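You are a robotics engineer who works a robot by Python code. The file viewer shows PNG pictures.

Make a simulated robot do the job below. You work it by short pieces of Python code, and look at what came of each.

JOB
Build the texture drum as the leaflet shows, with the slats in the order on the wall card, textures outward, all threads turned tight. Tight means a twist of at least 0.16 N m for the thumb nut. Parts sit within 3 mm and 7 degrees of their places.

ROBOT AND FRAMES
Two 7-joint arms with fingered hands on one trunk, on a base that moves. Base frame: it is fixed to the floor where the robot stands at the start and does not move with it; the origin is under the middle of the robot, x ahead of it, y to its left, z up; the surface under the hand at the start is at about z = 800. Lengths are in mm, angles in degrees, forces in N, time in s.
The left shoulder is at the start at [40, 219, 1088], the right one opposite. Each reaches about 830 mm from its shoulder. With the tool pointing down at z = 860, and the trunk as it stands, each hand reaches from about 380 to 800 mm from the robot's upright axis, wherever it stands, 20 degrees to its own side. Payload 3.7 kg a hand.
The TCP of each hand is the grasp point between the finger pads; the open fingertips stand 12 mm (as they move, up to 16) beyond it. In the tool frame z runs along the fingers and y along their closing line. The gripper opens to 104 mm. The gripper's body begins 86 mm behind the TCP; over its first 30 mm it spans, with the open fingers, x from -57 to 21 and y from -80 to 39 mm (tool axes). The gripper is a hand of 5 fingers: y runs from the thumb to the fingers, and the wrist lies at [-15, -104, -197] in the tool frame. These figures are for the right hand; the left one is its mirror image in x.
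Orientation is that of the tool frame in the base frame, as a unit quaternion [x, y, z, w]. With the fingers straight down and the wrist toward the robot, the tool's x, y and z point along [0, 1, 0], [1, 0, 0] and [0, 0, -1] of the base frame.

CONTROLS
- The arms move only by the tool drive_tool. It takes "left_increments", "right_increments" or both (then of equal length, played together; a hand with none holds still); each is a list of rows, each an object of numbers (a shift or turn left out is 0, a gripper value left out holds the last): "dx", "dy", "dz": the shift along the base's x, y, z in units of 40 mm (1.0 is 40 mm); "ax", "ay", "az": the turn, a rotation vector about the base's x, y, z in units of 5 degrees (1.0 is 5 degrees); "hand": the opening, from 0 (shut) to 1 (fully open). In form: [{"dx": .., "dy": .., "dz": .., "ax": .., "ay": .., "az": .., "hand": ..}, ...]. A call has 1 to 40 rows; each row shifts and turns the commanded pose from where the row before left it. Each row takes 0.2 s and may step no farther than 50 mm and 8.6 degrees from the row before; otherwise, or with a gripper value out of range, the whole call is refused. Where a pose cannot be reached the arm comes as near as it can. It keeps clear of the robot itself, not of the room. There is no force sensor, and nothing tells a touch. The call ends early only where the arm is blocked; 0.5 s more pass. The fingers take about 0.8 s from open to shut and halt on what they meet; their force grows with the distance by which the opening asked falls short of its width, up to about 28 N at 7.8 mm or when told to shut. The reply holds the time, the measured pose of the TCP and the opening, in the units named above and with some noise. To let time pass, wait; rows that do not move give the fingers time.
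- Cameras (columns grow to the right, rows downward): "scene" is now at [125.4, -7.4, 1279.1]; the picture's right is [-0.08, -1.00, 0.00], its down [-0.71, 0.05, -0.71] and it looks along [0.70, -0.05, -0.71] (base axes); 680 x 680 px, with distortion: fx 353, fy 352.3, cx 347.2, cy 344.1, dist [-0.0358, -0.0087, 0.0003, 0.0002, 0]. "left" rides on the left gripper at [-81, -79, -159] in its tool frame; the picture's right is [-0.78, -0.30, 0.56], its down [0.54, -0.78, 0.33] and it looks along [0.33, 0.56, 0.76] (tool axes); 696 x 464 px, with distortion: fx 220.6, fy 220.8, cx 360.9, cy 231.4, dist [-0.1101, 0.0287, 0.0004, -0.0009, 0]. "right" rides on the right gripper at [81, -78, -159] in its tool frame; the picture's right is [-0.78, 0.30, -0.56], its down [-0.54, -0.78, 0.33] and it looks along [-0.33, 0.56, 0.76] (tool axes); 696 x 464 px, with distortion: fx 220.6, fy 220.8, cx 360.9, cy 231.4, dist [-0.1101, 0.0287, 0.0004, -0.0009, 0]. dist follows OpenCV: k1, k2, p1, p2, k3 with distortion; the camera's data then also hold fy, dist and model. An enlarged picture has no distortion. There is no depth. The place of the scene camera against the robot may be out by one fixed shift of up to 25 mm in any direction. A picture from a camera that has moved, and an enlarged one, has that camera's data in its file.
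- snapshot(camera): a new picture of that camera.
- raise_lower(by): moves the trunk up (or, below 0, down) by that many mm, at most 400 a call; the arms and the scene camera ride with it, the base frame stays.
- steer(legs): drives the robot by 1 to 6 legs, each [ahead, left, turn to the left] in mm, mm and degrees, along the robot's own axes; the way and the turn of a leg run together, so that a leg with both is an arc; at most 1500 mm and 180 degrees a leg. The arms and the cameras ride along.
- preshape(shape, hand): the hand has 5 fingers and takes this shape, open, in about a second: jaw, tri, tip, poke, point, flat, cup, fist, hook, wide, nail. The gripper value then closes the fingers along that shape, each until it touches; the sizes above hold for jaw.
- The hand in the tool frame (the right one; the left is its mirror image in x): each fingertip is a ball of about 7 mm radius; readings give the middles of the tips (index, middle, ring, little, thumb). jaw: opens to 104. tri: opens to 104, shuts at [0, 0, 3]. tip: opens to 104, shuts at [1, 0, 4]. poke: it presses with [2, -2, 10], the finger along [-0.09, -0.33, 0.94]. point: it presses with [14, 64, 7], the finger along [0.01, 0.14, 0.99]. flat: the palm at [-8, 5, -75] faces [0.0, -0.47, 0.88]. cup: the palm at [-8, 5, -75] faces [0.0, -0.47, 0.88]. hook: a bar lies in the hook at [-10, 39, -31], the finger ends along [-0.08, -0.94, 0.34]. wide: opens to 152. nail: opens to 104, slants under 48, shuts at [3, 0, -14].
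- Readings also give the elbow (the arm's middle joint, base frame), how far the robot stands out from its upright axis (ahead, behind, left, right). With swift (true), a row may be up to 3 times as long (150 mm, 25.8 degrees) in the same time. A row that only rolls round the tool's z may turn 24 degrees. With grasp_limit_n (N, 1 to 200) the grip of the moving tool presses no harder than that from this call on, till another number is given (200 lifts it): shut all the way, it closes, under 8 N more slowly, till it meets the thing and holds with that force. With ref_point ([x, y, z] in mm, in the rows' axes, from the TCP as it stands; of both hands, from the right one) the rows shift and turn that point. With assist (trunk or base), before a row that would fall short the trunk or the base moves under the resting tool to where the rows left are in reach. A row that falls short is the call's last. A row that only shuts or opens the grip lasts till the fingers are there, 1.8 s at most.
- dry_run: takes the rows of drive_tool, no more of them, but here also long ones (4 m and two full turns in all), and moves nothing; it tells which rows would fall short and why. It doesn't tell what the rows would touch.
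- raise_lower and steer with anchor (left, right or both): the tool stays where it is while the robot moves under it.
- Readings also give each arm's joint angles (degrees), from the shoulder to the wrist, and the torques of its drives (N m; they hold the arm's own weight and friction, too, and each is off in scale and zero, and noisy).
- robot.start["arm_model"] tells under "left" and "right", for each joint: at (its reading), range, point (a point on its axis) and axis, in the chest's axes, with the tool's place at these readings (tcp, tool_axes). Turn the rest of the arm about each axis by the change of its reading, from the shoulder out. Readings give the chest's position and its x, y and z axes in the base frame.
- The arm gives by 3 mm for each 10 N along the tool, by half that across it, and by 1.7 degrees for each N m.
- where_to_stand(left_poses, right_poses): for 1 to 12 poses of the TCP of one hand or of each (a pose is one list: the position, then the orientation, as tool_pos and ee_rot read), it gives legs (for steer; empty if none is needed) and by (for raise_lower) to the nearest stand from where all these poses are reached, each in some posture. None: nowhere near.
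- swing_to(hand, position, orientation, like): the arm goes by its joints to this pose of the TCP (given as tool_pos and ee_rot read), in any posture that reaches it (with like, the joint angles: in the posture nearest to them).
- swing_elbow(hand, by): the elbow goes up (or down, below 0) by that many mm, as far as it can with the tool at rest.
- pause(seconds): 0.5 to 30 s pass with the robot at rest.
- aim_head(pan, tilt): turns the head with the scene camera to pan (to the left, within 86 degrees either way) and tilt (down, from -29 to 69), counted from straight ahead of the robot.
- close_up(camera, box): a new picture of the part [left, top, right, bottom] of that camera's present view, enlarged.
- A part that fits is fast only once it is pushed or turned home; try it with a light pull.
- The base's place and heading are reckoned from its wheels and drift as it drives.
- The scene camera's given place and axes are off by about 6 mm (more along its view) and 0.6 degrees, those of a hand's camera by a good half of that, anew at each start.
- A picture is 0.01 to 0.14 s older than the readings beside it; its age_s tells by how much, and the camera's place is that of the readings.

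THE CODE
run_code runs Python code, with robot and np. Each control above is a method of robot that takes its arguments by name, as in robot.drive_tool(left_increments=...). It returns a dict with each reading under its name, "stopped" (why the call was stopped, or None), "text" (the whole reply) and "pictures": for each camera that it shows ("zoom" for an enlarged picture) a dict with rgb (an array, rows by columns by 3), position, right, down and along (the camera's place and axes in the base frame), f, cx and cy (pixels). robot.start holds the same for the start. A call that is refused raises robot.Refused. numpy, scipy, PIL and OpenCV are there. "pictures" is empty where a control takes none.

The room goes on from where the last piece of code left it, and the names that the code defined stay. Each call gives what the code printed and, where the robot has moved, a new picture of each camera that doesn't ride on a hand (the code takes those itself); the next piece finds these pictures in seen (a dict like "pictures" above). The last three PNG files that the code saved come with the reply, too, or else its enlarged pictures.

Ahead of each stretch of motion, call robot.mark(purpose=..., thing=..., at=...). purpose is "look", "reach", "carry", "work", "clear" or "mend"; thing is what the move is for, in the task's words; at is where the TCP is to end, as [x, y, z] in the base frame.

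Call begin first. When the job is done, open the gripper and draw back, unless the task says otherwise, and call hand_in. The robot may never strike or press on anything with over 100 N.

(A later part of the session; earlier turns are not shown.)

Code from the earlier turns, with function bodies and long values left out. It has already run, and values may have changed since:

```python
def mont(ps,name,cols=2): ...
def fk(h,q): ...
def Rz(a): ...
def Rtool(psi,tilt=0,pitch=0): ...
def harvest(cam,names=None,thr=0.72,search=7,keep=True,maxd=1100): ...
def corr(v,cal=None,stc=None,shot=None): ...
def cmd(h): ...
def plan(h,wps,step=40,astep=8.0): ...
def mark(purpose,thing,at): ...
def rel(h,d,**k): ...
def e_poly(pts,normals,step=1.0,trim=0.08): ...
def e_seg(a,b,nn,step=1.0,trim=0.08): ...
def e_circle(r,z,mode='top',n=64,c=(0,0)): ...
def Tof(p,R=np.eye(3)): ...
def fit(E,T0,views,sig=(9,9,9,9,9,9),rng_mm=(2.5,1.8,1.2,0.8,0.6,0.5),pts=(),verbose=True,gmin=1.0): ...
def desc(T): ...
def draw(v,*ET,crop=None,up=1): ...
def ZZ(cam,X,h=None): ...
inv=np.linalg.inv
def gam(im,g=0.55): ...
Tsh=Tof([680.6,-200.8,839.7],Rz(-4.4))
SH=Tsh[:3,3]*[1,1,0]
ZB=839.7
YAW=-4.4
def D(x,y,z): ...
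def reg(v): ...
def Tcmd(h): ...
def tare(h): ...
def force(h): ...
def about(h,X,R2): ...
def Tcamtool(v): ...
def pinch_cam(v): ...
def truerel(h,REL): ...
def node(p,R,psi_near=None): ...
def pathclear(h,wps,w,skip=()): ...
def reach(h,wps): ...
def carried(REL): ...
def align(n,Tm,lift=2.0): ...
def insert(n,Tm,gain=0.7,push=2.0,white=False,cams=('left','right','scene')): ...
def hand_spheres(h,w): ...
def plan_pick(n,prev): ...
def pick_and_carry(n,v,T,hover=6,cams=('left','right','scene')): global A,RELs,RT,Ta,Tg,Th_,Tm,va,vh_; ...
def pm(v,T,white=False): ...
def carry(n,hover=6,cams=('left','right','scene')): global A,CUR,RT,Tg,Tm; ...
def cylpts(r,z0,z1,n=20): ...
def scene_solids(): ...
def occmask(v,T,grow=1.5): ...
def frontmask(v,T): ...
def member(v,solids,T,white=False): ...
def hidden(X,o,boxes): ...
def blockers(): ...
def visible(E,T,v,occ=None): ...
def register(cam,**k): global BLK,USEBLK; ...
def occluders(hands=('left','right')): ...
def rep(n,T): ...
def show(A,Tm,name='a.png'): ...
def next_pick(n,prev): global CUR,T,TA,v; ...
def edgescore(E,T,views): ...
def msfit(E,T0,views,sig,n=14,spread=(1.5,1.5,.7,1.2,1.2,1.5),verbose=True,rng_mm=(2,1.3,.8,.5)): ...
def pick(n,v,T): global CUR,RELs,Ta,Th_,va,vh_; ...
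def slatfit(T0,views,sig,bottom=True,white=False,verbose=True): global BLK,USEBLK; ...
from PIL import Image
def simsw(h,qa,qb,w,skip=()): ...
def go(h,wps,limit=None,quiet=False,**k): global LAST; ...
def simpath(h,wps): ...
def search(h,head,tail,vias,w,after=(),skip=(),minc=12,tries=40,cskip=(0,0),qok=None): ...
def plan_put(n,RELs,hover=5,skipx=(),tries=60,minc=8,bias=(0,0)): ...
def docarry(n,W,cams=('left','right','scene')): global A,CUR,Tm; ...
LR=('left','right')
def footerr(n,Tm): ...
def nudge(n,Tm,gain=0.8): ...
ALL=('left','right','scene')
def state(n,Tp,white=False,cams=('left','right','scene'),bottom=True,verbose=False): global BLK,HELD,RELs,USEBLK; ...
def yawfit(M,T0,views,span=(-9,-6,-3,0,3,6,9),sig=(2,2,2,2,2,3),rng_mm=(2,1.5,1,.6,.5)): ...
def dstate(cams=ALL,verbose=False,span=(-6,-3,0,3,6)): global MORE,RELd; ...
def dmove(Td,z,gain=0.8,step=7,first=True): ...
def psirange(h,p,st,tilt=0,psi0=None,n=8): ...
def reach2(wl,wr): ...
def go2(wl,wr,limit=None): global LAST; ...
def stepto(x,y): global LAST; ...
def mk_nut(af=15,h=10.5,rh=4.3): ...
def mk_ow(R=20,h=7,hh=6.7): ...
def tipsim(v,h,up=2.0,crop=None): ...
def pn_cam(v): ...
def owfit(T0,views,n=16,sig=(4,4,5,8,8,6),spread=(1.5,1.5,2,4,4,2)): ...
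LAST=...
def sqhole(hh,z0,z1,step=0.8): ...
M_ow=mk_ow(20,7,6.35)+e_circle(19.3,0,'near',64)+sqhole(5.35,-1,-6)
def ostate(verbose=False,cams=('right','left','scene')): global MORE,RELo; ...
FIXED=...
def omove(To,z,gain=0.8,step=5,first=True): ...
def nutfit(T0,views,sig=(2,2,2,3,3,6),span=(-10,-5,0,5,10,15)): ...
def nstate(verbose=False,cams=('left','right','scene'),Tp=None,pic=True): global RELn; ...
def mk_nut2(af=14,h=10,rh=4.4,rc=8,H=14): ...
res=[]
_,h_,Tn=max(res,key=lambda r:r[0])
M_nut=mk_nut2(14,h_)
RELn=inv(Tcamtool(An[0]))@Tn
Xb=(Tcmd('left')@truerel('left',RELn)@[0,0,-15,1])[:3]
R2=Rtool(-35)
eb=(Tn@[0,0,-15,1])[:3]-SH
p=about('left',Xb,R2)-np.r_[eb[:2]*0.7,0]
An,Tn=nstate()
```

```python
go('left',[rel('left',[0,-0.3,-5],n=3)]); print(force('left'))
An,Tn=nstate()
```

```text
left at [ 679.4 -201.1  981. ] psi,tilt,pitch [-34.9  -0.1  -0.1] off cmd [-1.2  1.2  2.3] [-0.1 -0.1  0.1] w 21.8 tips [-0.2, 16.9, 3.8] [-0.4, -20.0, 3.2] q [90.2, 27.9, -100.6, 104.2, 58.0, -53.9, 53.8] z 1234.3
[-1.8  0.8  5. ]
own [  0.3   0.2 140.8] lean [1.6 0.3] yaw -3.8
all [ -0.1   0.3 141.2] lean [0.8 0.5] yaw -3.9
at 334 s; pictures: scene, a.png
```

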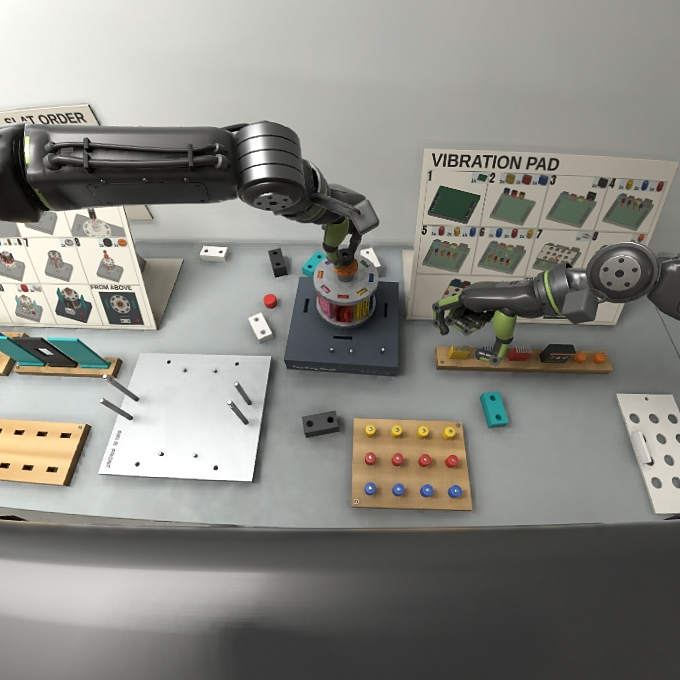

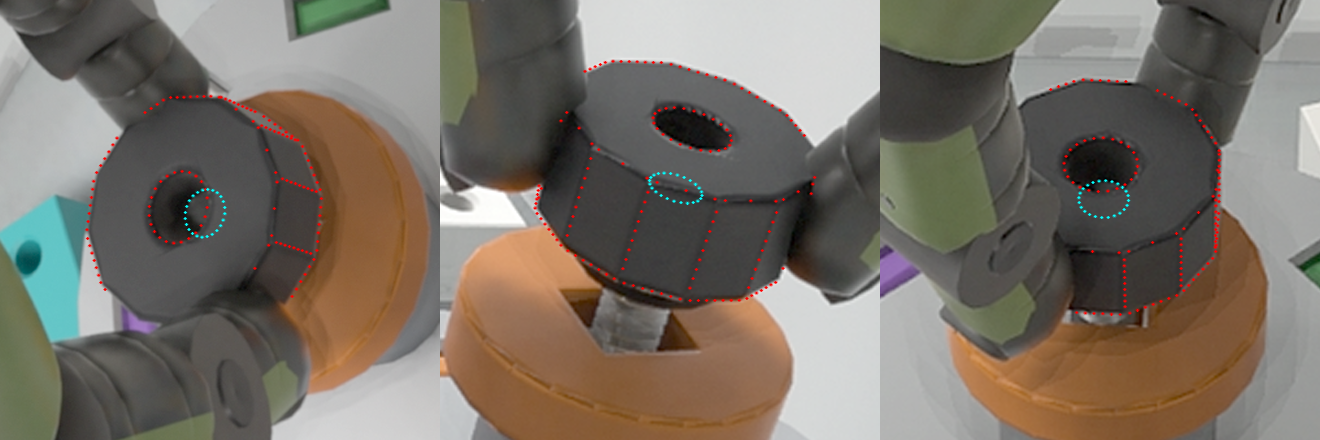

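```python
def psi_cmd(near): return node(*cmd('left'),near)[3]
def stroke(a0,a1,dz,Xa,astep=8.3,w=None):
    c,Rc=cmd('left'); n=int(np.ceil(abs(a1-a0)/astep)); W=[]
    for i in range(1,n+1):
        Q=Rz((a1-a0)*i/n); W.append(dict(p=Xa+Q@(c-Xa)+[0,0,dz*i/n],R=Q@Rc,astep=8.59))
    return W
Xa=(Tcmd('left')@truerel('left',RELn))[:3,3]; print(Xa,cmd('left')[0],SH)
W=stroke(-35,-176,-0.6,Xa); print(reach('left',W),pathclear('left',W,28,('thread','shaft','ow','hubT')))
tq0=np.array(LAST['left_joint torques']); z0=Tn[2,3]-ZB
if reach('left',W)[0] and go('left',W):
    print(tq0,LAST['left_joint torques']); An,Tn=nstate(True); print('sank',z0-(Tn[2,3]-ZB))
```

```text
[ 680.1 -201.1  980.9] [ 680.6 -202.4  978.7] [ 680.6 -200.8    0. ]
(True, 'every row is in reach') (37.4, 'top45', 0, 15)
left at [ 678.5 -201.4  979.4] psi,tilt,pitch [-175.9   -0.2   -0.3] off cmd [-0.3 -0.9  1.3] [0.2 0.3 0.1] w 22.3 tips [-0.2, 16.9, 3.8] [-0.4, -20.0, 3.2] q [83.9, -9.1, -88.8, 26.3, 110.3, -113.8, -136.0] z 1233.9
[11.7 -0.2  6.  -1.3 -0.3  0.7  0.1] [14.65, 0.83, 2.39, -0.62, 0.22, -0.42, -0.03]
reg left 6 shift at target [ 1.4  1.5 -0.1] rot [-0.3 -0.1 -0. ]
reg right 6 shift at target [-0.2 -0.7 -1. ] rot [-0.1  0.   0.3]
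reg scene 5 shift at target [-0.1 -0.7 -0.6] rot [-0.1  0.2 -0.1]
own [ -0.7   0.9 140.5] lean [-0.1 -0.6] yaw -144.8
all [ -0.2   0.3 140.7] lean [-0.2  0.2] yaw -143.6
sank 0.5560291930617041
at 338 s; pictures: scene, a.png
```

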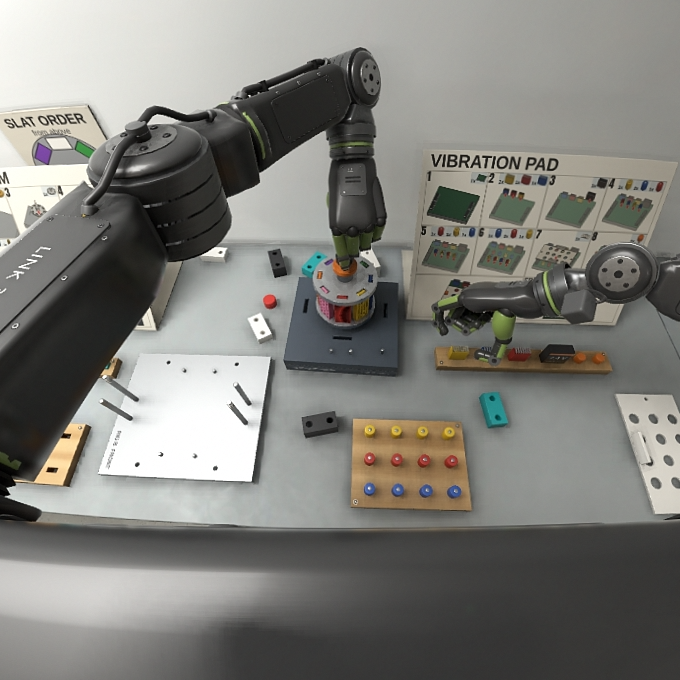

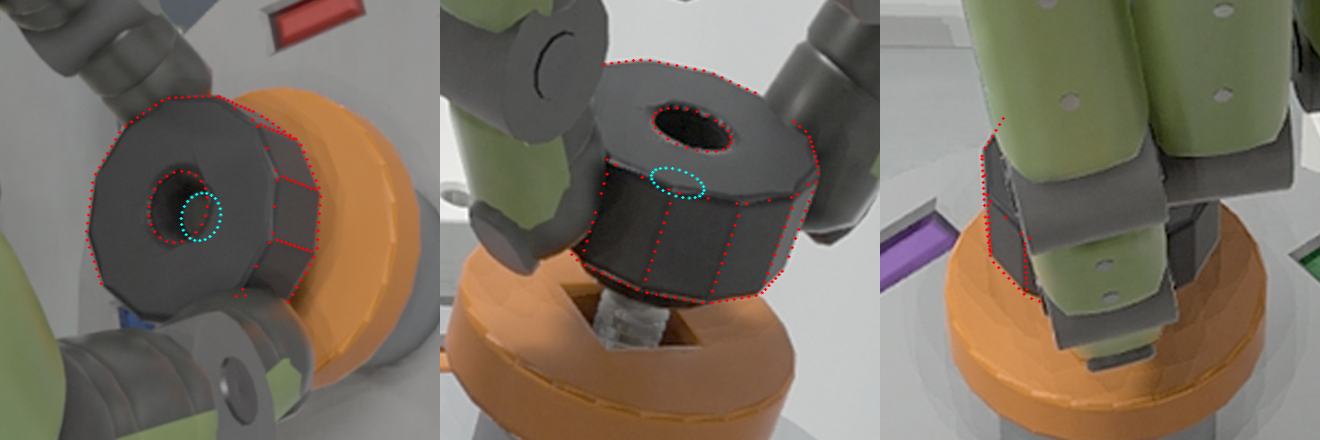

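```python
AX=np.array([680.4,-201.0]); NLOG=[]
def rolls(a0,a1,st_):
    n=int(np.ceil(abs(a1-a0)/st_-1e-6)); return [dict(R=Rtool(a0+(a1-a0)*i/n),astep=24) for i in range(1,n+1)]
def regrip(a0,a1,ztop,limit=12,wopen=42):
    p=np.r_[AX,ZB+ztop-1.2]
    W=[dict(p=p,R=Rtool(a0),w=wopen,n=2)]+rolls(a0,a1,22.6)
    return go('left',W,limit=200,quiet=True) and go('left',[dict(w=0)],limit=limit)
def turn(a0,a1,st_=15):
    ok=go('left',rolls(a0,a1,st_)); NLOG.append((a1,np.array(LAST['left_joint angles']),np.array(LAST['left_joint torques']))); print('torques',LAST['left_joint torques']); return ok
rows,_=plan('left',[dict(p=np.r_[AX,ZB+139],R=Rtool(-176),w=42,n=2)]+rolls(-176,96,22.7)+rolls(96,-174,15)); print(len(rows),robot.dry_run(left_increments=rows)['text'].split('\n')[0])
Image.new('RGB',(8,8)).save('a.png')
```

```text
32 every row is in reach
at 338 s; pictures: scene, a.png
```

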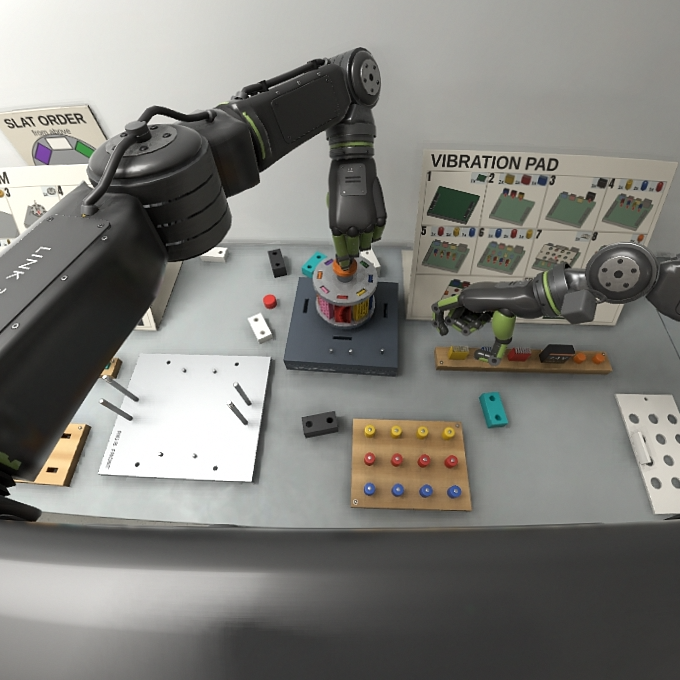

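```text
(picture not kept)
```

```python
print(pathclear('left',[dict(p=np.r_[AX,ZB+139],R=Rtool(a)) for a in np.arange(-176,97,12)],42,('thread','shaft','ow','hubT')))
p=np.r_[AX,ZB+139.5]
ok=go('left',[dict(p=p,R=Rtool(-176),w=42,n=2)]+rolls(-176,96,22.7),limit=200)
An,Tn2=nstate(True,LR,Tp=Tn); print('nut - pinch',Tn2[:3,3]-pinch_cam(An[0]))
```

```text
(38.0, 'top45', 0, 0)
left at [ 681.8 -200.6  979.2] psi,tilt,pitch [96.1 -0.2 -0.1] off cmd [1.4 0.4 0. ] [ 0.1 -0.2  0.1] w 41.9 tips [-0.3, 27.8, 4.3] [-0.2, -28.9, 2.5] q [89.3, -8.4, -101.4, 57.8, 83.1, -115.1, 160.3] z 1234.1
reg left 4 shift at target [ 1.6  0.3 -0.9] rot [-0.   0.   0.1]
reg right 6 shift at target [ 0.2 -0.9 -0.3] rot [-0.1 -0.   0.2]
own [ -0.2   0.3 140.7] lean [-0.2  0.2] yaw -143.6
all [  0.1   0.3 140.6] lean [0.4 0. ] yaw -146.2
nut - pinch [-1.3 -1.4  6. ]
at 342 s; pictures: scene, a.png
```

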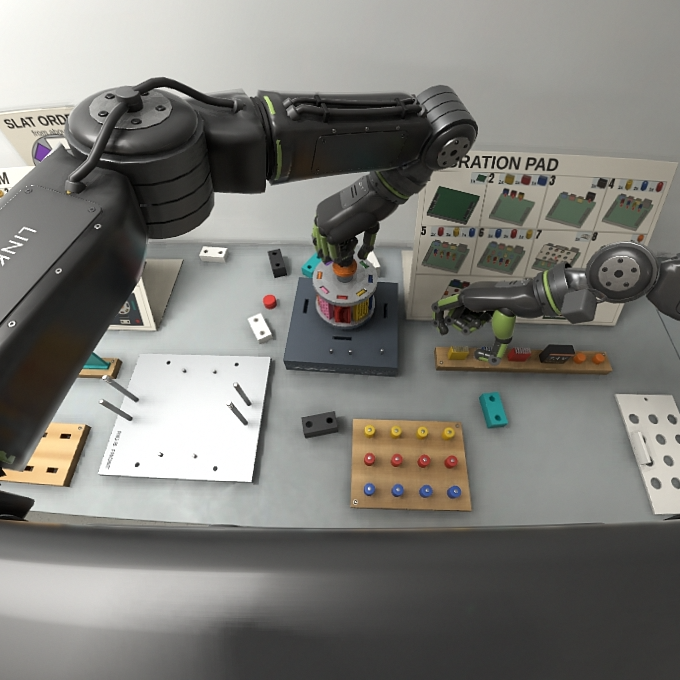

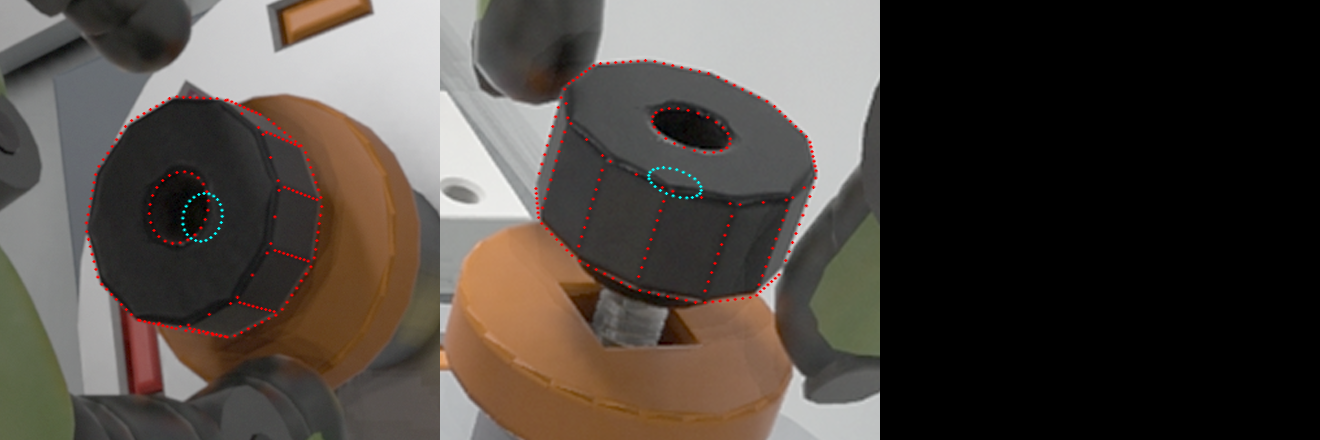

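```python
go('left',[rel('left',[-0.7,-0.7,0.3],w=36,n=1),dict(w=0)],limit=12)
v0=ZZ('left',Tn2[:3,3],62); RELn=inv(Tcamtool(An[0]))@Tn2; z0=Tn2[2,3]-ZB
turn(96,-164); An,Tn=nstate(True); print('sank',z0-(Tn[2,3]-ZB),RELn[:3,3],np.degrees(np.arctan2(RELn[1,0],RELn[0,0])))
```

```text
left at [ 679.  -200.8  979.3] psi,tilt,pitch [96.  -0.2 -0.3] off cmd [-0.7  0.9 -0.2] [ 0.4 -0.2 -0. ] w 23.2 tips [-1.0, 16.5, 4.4] [0.5, -19.7, 3.2] q [89.2, -8.5, -101.3, 57.8, 83.1, -115.3, 160.2] z 1233.7
left at [ 679.7 -201.4  979.5] psi,tilt,pitch [-163.8   -0.1   -0.5] off cmd [0.  0.3 0. ] [-0.1  0.5  0.2] w 21.3 tips [0.1, 17.3, 4.0] [0.5, -19.7, 3.2] q [84.4, -3.0, -90.7, 34.7, 118.1, -106.6, -122.6] z 1235.3
torques [17.75, 0.23, 3.87, -0.53, 0.51, -0.36, 0.11]
reg left 6 shift at target [ 0.7  1.2 -0.8] rot [-0.2  0.   0. ]
reg right 6 shift at target [ 1.3 -0.7 -1.1] rot [-0.   0.   0.3]
reg scene 5 shift at target [-0.1 -0.8 -0.5] rot [-0.1  0.2 -0. ]
own [  0.   -0.2 140.5] lean [0.2 1. ] yaw -46.0
all [ -0.    0.3 139.9] lean [0.9 0. ] yaw -42.0
sank 0.7520647301658983 [ 1.2 -0.4 -1.3] -31.603674506974084
at 348 s; pictures: scene, a.png
```

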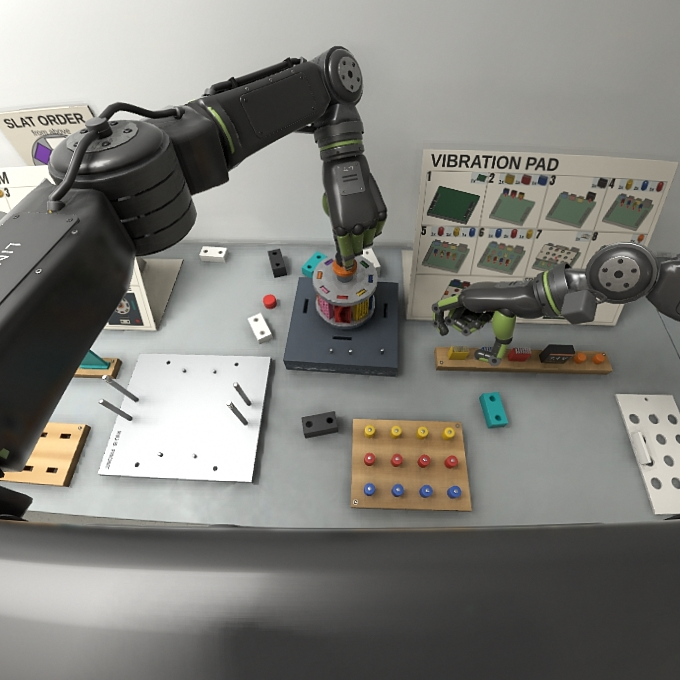

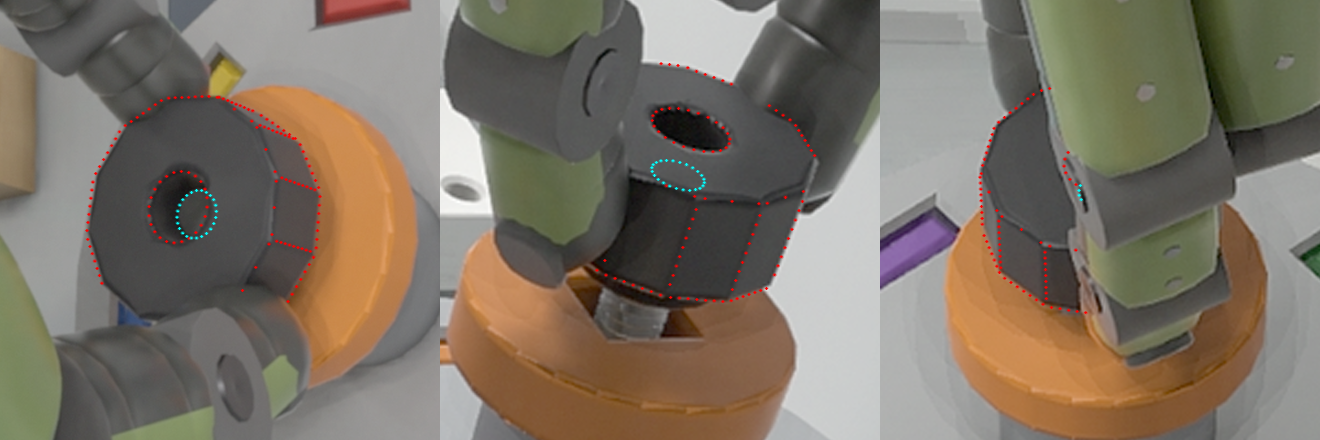

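```python
AX=np.array([680.0,-201.4]); a_now=-164
def cycle(a1=78,a2=-162,limit=12,pic=False):
    global a_now,An,Tn,RELn
    z0=Tn[2,3]-ZB; y0=np.degrees(np.arctan2(Tn[1,0],Tn[0,0]))
    if not regrip(a_now,a1,z0+0.1,limit): return False
    a_now=a1
    if not turn(a1,a2): return False
    a_now=a2
    Tg_=Tof([SH[0],SH[1],ZB+z0-1.25*(a1-a2)/360],Rz(y0+a2-a1)); An,Tn=nstate(False,ALL,Tp=Tg_,pic=pic)
    y1=np.degrees(np.arctan2(Tn[1,0],Tn[0,0])); print('sank',round(z0-(Tn[2,3]-ZB),2),'lag mod 30',round((y1-(y0+a2-a1)+15)%30-15,1)); return True
for k in range(3):
    if not cycle(pic=True) or Tn[2,3]-ZB<136.6: break
```

```text
left at [ 680.1 -200.7  978.1] psi,tilt,pitch [77.9  0.  -0.3] off cmd [ 0.1  0.7 -0.4] [ 0.3 -0.  -0.1] w 21.9 tips [0.4, 17.3, 4.2] [-0.3, -19.6, 3.4] q [88.6, -4.1, -98.9, 69.7, 73.3, -113.8, 149.3] z 1230.7
left at [ 678.8 -202.3  978.2] psi,tilt,pitch [-161.6   -0.1   -0.6] off cmd [-1.2 -0.9 -0.3] [-0.1  0.6  0.4] w 19.5 tips [0.0, 17.4, 5.6] [0.0, -19.9, 3.6] q [85.0, -2.3, -91.7, 35.6, 120.0, -105.6, -120.5] z 1229.2
torques [18.19, 1.78, 3.6, -0.95, 0.34, -0.19, -0.01]
own [ -0.    0.  139.1] lean [0. 0.] yaw 78.0
all [ -0.1   0.3 139.1] lean [0.9 0.3] yaw 78.3
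sank 0.79 lag mod 30 0.3
left at [ 679.3 -200.8  976.4] psi,tilt,pitch [78.1 -0.2 -0.3] off cmd [-0.7  0.6 -1.3] [ 0.2 -0.3  0.1] w 22.7 tips [-0.2, 17.4, 4.0] [-0.9, -20.4, 2.6] q [86.7, -3.8, -96.6, 69.8, 70.5, -115.4, 149.0] z 1232.2
left at [ 679.6 -201.8  978. ] psi,tilt,pitch [-161.7   -0.    -0.6] off cmd [-0.4 -0.4  0.3] [-0.2  0.5  0.3] w 21.8 tips [-0.5, 17.5, 4.5] [-0.7, -18.8, 2.9] q [85.3, -2.1, -93.4, 36.1, 121.5, -104.5, -121.0] z 1232.9
torques [18.28, 1.92, 3.4, -1.09, 0.36, -0.61, 0.12]
own [ -0.    0.  138.3] lean [0. 0.] yaw -161.7
all [ -0.1   0.3 138.2] lean [ 0.4 -0.1] yaw -159.9
sank 0.95 lag mod 30 1.8
left at [ 679.3 -201.2  975.7] psi,tilt,pitch [78.1  0.1 -0.3] off cmd [-0.7  0.2 -1.1] [0.4 0.1 0.1] w 25.9 tips [-1.8, 18.1, 3.2] [0.0, -19.2, 3.0] q [86.9, -4.2, -96.6, 69.2, 70.7, -115.6, 148.6] z 1230.0
left at [ 679.5 -201.2  976. ] psi,tilt,pitch [-161.6   -0.2   -0.1] off cmd [-0.5  0.2 -0.8] [0.1 0.2 0.4] w 23.2 tips [0.4, 18.4, 4.1] [-0.7, -19.4, 3.0] q [84.4, -2.4, -91.3, 35.7, 118.9, -105.1, -120.6] z 1232.9
torques [17.27, -1.1, 4.24, -0.26, 0.97, -0.48, -0.02]
own [ -0.    0.  137.3] lean [0. 0.] yaw -39.9
all [ -0.1   0.2 137.2] lean [ 0.2 -0.5] yaw -37.3
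sank 0.9 lag mod 30 2.6
at 376 s; pictures: scene, a.png
```

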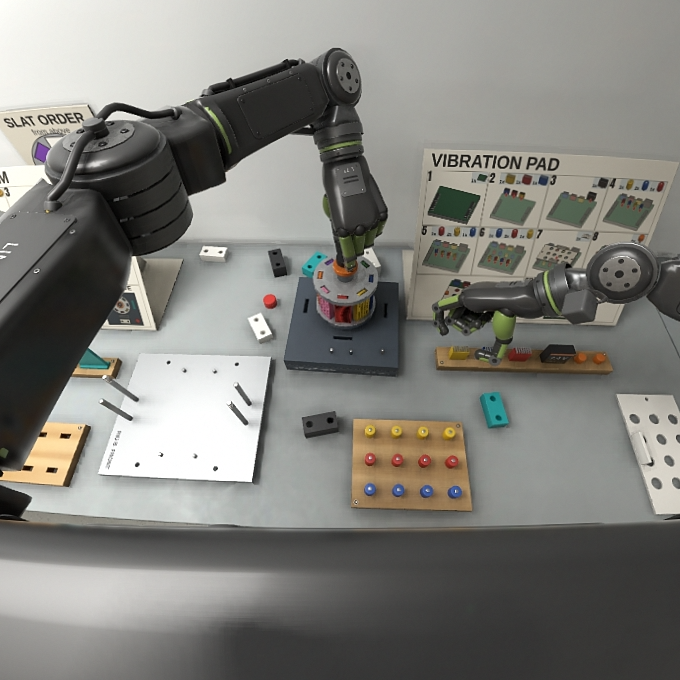

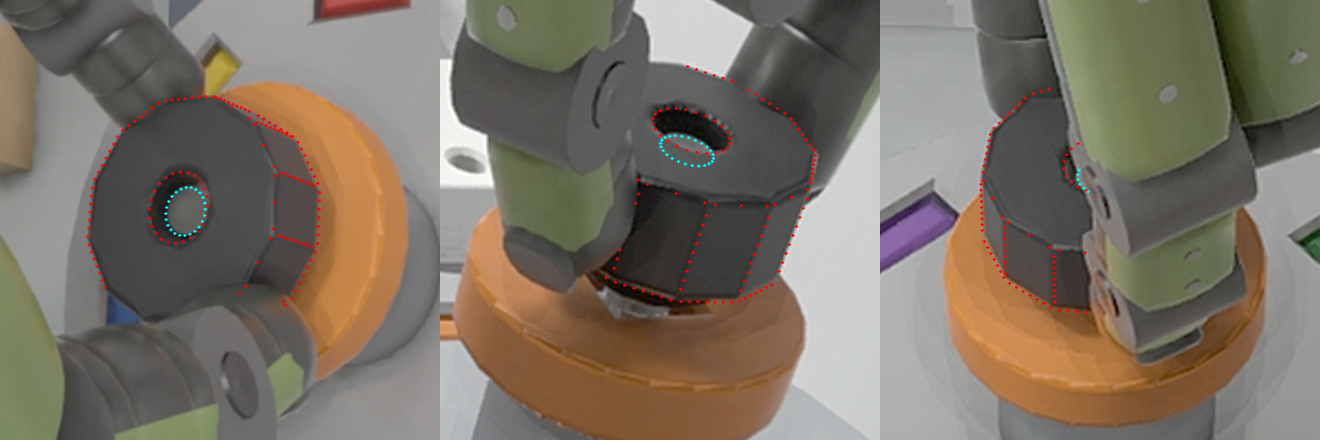

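```python
def readings(n=12,cam='right'):
    Q=[];F=[]
    for i in range(n):
        r=robot.snapshot(camera=cam)
        if 'left_joint torques' not in r: print(list(r.keys())); return None,None
        Q.append(r['left_joint torques']); F.append(np.array(r['left_fingertips'])[[0,4]].ravel())
    return np.array(Q),np.array(F)
Q,F=readings()
np.set_printoptions(precision=3)
if Q is not None: print(Q,Q.mean(0),Q.std(0)); print(F.mean(0),F.std(0))
q=np.array(LAST['left_joint angles']); p_,R_,pts,axs=fk('left',q); print('z comp of axes',axs[:,2])
for a,q_,t in NLOG: print(a,t)
np.set_printoptions(precision=1)
Image.new('RGB',(8,8)).save('a.png')
```

```text
['stopped', 'text', 'taken', 'pictures']
z comp of axes [-0.     0.995  0.095 -0.995  0.089  0.516  0.799]
-164 [17.75  0.23  3.87 -0.53  0.51 -0.36  0.11]
-162 [18.19  1.78  3.6  -0.95  0.34 -0.19 -0.01]
-162 [18.28  1.92  3.4  -1.09  0.36 -0.61  0.12]
-162 [17.27 -1.1   4.24 -0.26  0.97 -0.48 -0.02]
at 376 s; pictures: a.png
```

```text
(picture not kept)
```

```python
def readings(n=6):
    global LAST
    Q=[LAST['left_joint torques']];F=[np.array(LAST['left_fingertips'])[[0,4]].ravel()]
    for i in range(n-1):
        LAST=robot.pause(seconds=0.5); Q.append(LAST['left_joint torques']); F.append(np.array(LAST['left_fingertips'])[[0,4]].ravel())
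    return np.array(Q),np.array(F)
Q,F=readings(5)
np.set_printoptions(precision=3); print(Q,Q.mean(0),Q.std(0)); print(F); np.set_printoptions(precision=1)
Image.new('RGB',(8,8)).save('a.png')
```

```text
[[17.27 -1.1   4.24 -0.26  0.97 -0.48 -0.02]
 [17.19 -1.08  5.01 -0.36  1.28 -0.08  0.01]
 [17.42 -0.9   5.17 -0.06  1.22 -0.1  -0.07]
 [17.55 -1.5   5.64 -0.47  1.27 -0.07  0.01]
 [17.21 -0.62  5.2  -0.09  1.25 -0.03 -0.07]] [17.328 -1.04   5.052 -0.248  1.198 -0.152 -0.028] [0.137 0.287 0.457 0.156 0.116 0.166 0.036]
[[  0.4  18.4   4.1  -0.7 -19.4   3. ]
 [  0.   18.3   3.2   0.4 -18.9   3.4]
 [  0.   18.3   3.2   0.4 -18.9   3.4]
 [  0.   18.3   3.2   0.4 -18.9   3.4]
 [  0.   18.3   3.2   0.4 -18.9   3.4]]
at 378 s; pictures: scene, a.png
```

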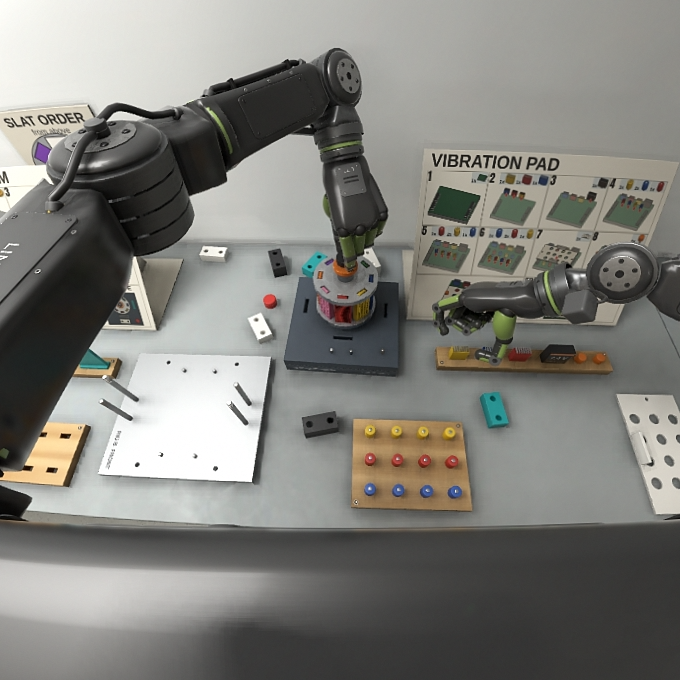

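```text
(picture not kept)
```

```python
z0=Tn[2,3]-ZB
regrip(a_now,82,z0+0.1,12); a_now=82
register('right',verbose=False); vg=reg(ZZ('right',D(0,0,122),58))
Tow2=Tof([SH[0],SH[1],ZB+120.5],Rz(YAW)); Tow2=fit(M_ow,Tow2,[vg],sig=(.3,.3,1,.3,.3,2),rng_mm=(1.5,1,.6,.4))
mont([draw(dict(vg,rgb=gam(vg['rgb'],.5),occ=None),crop=(D(0,0,124),300),up=4),draw(dict(vg,rgb=gam(vg['rgb'],.5),occ=None),(e_circle(8,-15,'near',40),Tn),(e_circle(8,0,'near',40),Tow2),(M_ow,Tow2),crop=(D(0,0,124),300),up=4)],'a.png',2); print(Tow2[2,3]-ZB)
```

```text
left at [ 678.5 -201.6  976.9] psi,tilt,pitch [82.1  0.  -0.2] off cmd [-1.5 -0.2  1.1] [ 0.2 -0.   0.1] w 23.4 tips [-0.8, 17.3, 3.8] [0.1, -19.9, 2.7] q [86.4, -5.1, -97.0, 66.5, 72.2, -115.7, 151.2] z 1236.3
fit p [ 680.3 -200.6  959.9] yaw -4.8 lean x -0.2 y -0.2 sd [0.2 0.2 0.2 0.2 0.2 1.4] [(113, 0.22)]
120.18528708142878
at 385 s; pictures: scene, a.png
```

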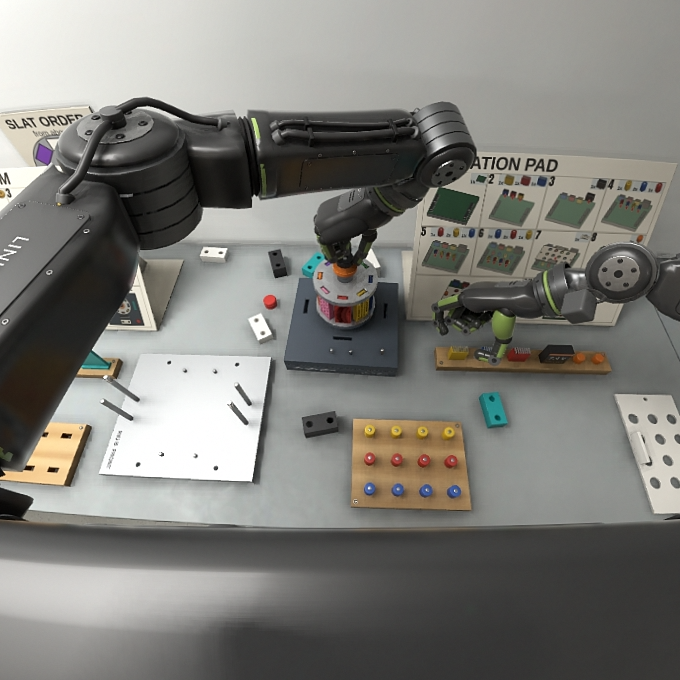

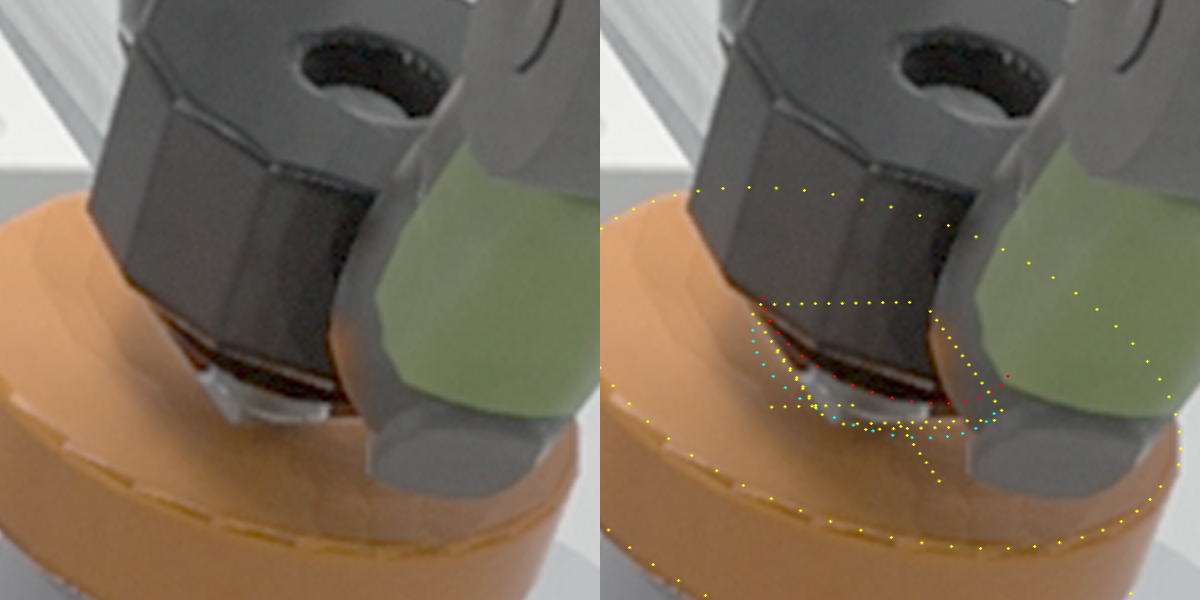

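```python
z0=Tn[2,3]-ZB; y0=np.degrees(np.arctan2(Tn[1,0],Tn[0,0]))
turn(82,-158); a_now=-158
An,Tn=nstate(False,ALL,Tp=Tof([SH[0],SH[1],ZB+z0-0.85],Rz(y0-240))); y1=np.degrees(np.arctan2(Tn[1,0],Tn[0,0])); print('sank',z0-(Tn[2,3]-ZB),'lag',(y1-y0+15)%30-15)
if Tn[2,3]-ZB>136.0 and z0-(Tn[2,3]-ZB)>0.5: cycle(84,-156,12,True)
```

```text
left at [ 680.2 -201.8  976.5] psi,tilt,pitch [-158.     0.2   -0.3] off cmd [ 0.2 -0.4  0.7] [-0.3  0.2  0. ] w 22.6 tips [-0.3, 18.6, 4.5] [-1.1, -19.5, 3.5] q [84.9, -0.4, -93.5, 38.5, 122.4, -101.7, -117.3] z 1235.5
torques [15.09, 0.38, 3.61, -0.64, 0.69, -0.36, 0.08]
own [ -0.    0.  136.4] lean [0. 0.] yaw 82.7
all [ -0.1   0.2 136.5] lean [ 0.4 -0.3] yaw 83.6
sank 0.7233631977303503 lag 0.9130601225110127
left at [ 680.4 -200.8  974. ] psi,tilt,pitch [84.  0. -0.] off cmd [ 0.4  0.6 -1.1] [ 0.  0. -0.] w 24.2 tips [-1.4, 17.3, 4.4] [-0.5, -20.7, 3.0] q [86.7, -5.4, -97.7, 65.5, 73.7, -115.1, 152.6] z 1235.4
left at [ 675.5 -198.6  975. ] psi,tilt,pitch [-156.2   -0.3   -0.3] off cmd [-4.5  2.8 -0.1] [ 0.2  0.4 -0.2] w 14.9 tips [-1.1, 9.9, 3.0] [-13.3, -0.5, -2.5] q [85.0, 0.1, -94.2, 39.2, 123.3, -100.9, -115.6] z 1233.7
torques [20.39, -0.67, 6.52, -2.98, 0.07, 3.01, -0.5]
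own [ -0.    0.  135.7] lean [0. 0.] yaw -156.4
all [ -0.    0.4 135.9] lean [ 0.3 -0.2] yaw -156.6
sank 0.62 lag mod 30 -0.2
at 398 s; pictures: scene, a.png
```

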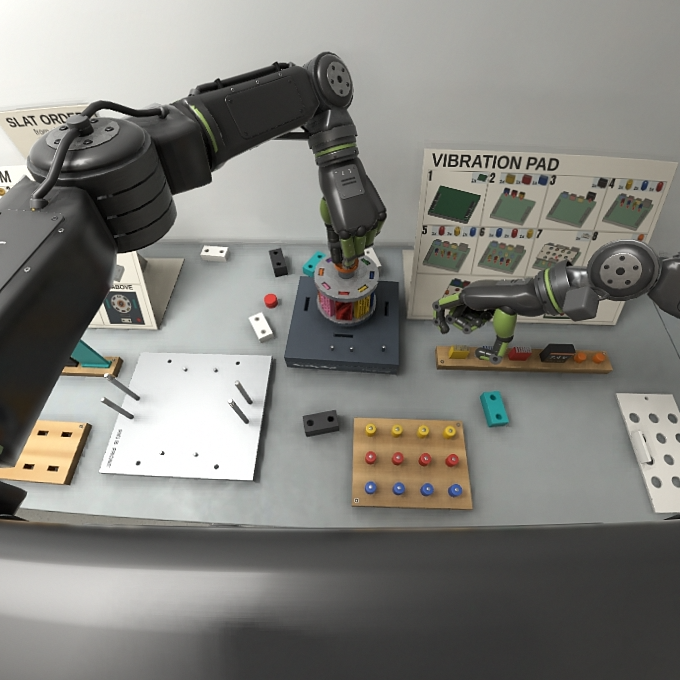

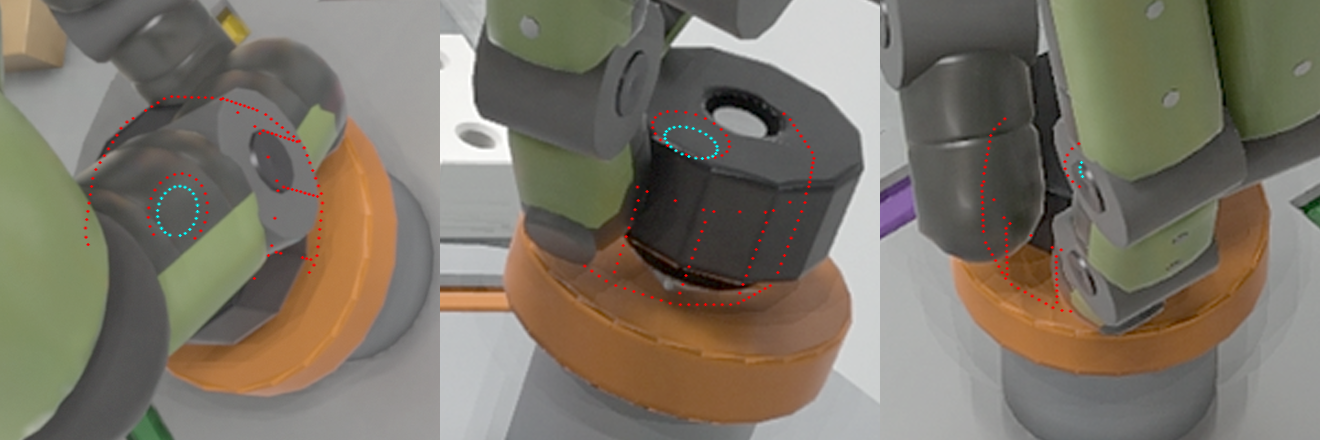

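```python
print(LAST['text'][:900])
g=harvest('scene',keep=False)
for x in g:
    if x[0].startswith('b'): print(x[0],x[4][:2])
vs=ZZ('scene',D(-20,0,50),85); vr=ZZ('right',D(0,0,70),150); vl=ZZ('left',D(0,0,125),110)
EF=np.array(FIXED)
mont([draw(dict(vs,occ=None,rgb=gam(vs['rgb'],.7)),(EF,Tsh)),draw(dict(vr,occ=None,rgb=gam(vr['rgb'],.7)),(EF,Tsh)),gam(vl['rgb'],.6),gam(ZZ('right',D(0,0,130),56)['rgb'],.6)],'a.png',2)
```

```text
t: 398.1
left_tool_pos: [671.6, -206.1, 975.0]
left_ee_rot: [0.837, -0.547, -0.004, 0.001]
left_width: 14.9
left_shape: tip
left_fingertips: [[-1.1, 9.9, 3.0], [9.4, -3.0, -58.5], [25.0, -4.8, -65.3], [36.7, -5.4, -71.1], [-13.3, -0.5, -2.5]]
left_joint angles: [85.0, 0.1, -94.2, 39.2, 123.3, -100.9, -115.6]
left_joint torques: [20.39, -0.67, 6.52, -2.98, 0.07, 3.01, -0.5]
left_elbow: [537.3, -11.2, 1205.1]
right_tool_pos: [539.2, -379.5, 921.6]
right_ee_rot: [0.35, 0.912, 0.078, -0.201]
right_width: 47.7
right_shape: nail
right_fingertips: [[1.8, 31.3, -14.5], [-9.1, -4.0, -47.2], [-25.3, -7.0, -56.5], [-36.4, -8.7, -61.9], [1.7, -31.1, -13.6]]
right_joint angles: [63.4, 69.1, -86.1, 115.2, 103.8, -39.9, -9.5]
right_joint torques: [9.92, 3.85, 5.13, 3.03, 0.49, 0.62, 0.02]
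right_elbow: [339.3, -713.9, 1177.4]
left joints allow a turn about the tool's z of: [30.0, -90.0]
trunk travel lef
scene 27 median shift [-0.3  0.8] spread [0.2 0.1]
bBL [0.6 0.6]
bBR [0.7 1. ]
b4 [-0.6  0.6]
at 398 s; pictures: a.png
```

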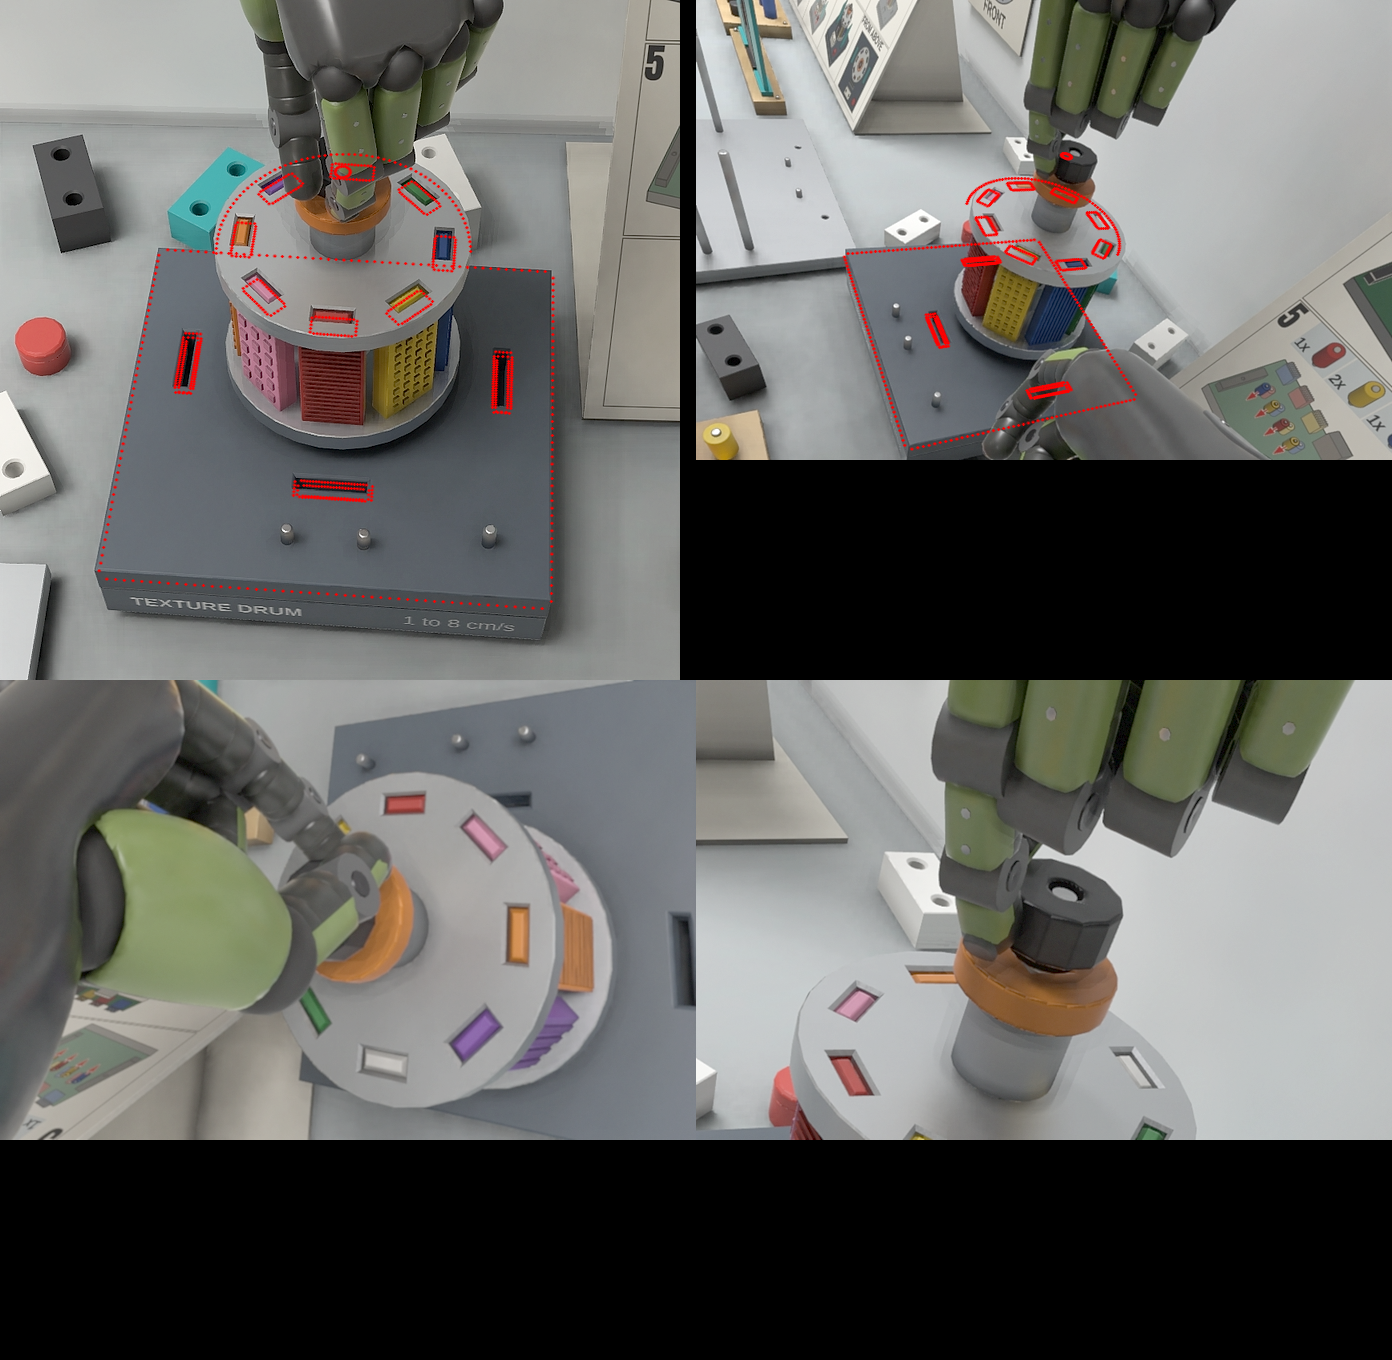

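```python
c=cmd('left')[0]
mark('mend','thumb nut',c+[-15,18,1])
go('left',[dict(p=c+[-9,5,0],n=6),dict(p=c+[-14,14,0.5],n=4),dict(p=c+[-15,19,1],w=24,n=3),dict(w=42,n=2)]); print(LAST['left_joint torques'])
g=harvest('scene',keep=False)
for x in g:
    if x[0].startswith('b'): print(x[0],x[4][:2])
vs=ZZ('scene',D(-20,0,50),85); vr=ZZ('right',D(0,0,70),150); vl=ZZ('left',D(0,0,125),110)
mont([draw(dict(vs,occ=None,rgb=gam(vs['rgb'],.7)),(EF,Tsh)),draw(dict(vr,occ=None,rgb=gam(vr['rgb'],.7)),(EF,Tsh)),gam(vl['rgb'],.6),gam(ZZ('right',D(0,0,130),56)['rgb'],.6)],'a.png',2)
```

```text
left at [ 665.6 -182.   975.8] psi,tilt,pitch [-155.9   -0.4   -0.2] off cmd [ 0.6  0.4 -0.3] [0.3 0.3 0.1] w 40.7 tips [-0.3, 28.2, 4.5] [-0.3, -29.0, 2.8] q [85.1, 6.9, -93.2, 50.5, 122.9, -98.4, -111.2] z 1232.9
[15.88, -0.21, 5.37, -0.69, 0.89, 0.08, -0.03]
scene 27 median shift [-0.3  0.8] spread [0.1 0.1]
bBL [-0.2  0.7]
bBR [-0.3  0.8]
b4 [-0.7  0.6]
at 402 s; pictures: scene, a.png
```

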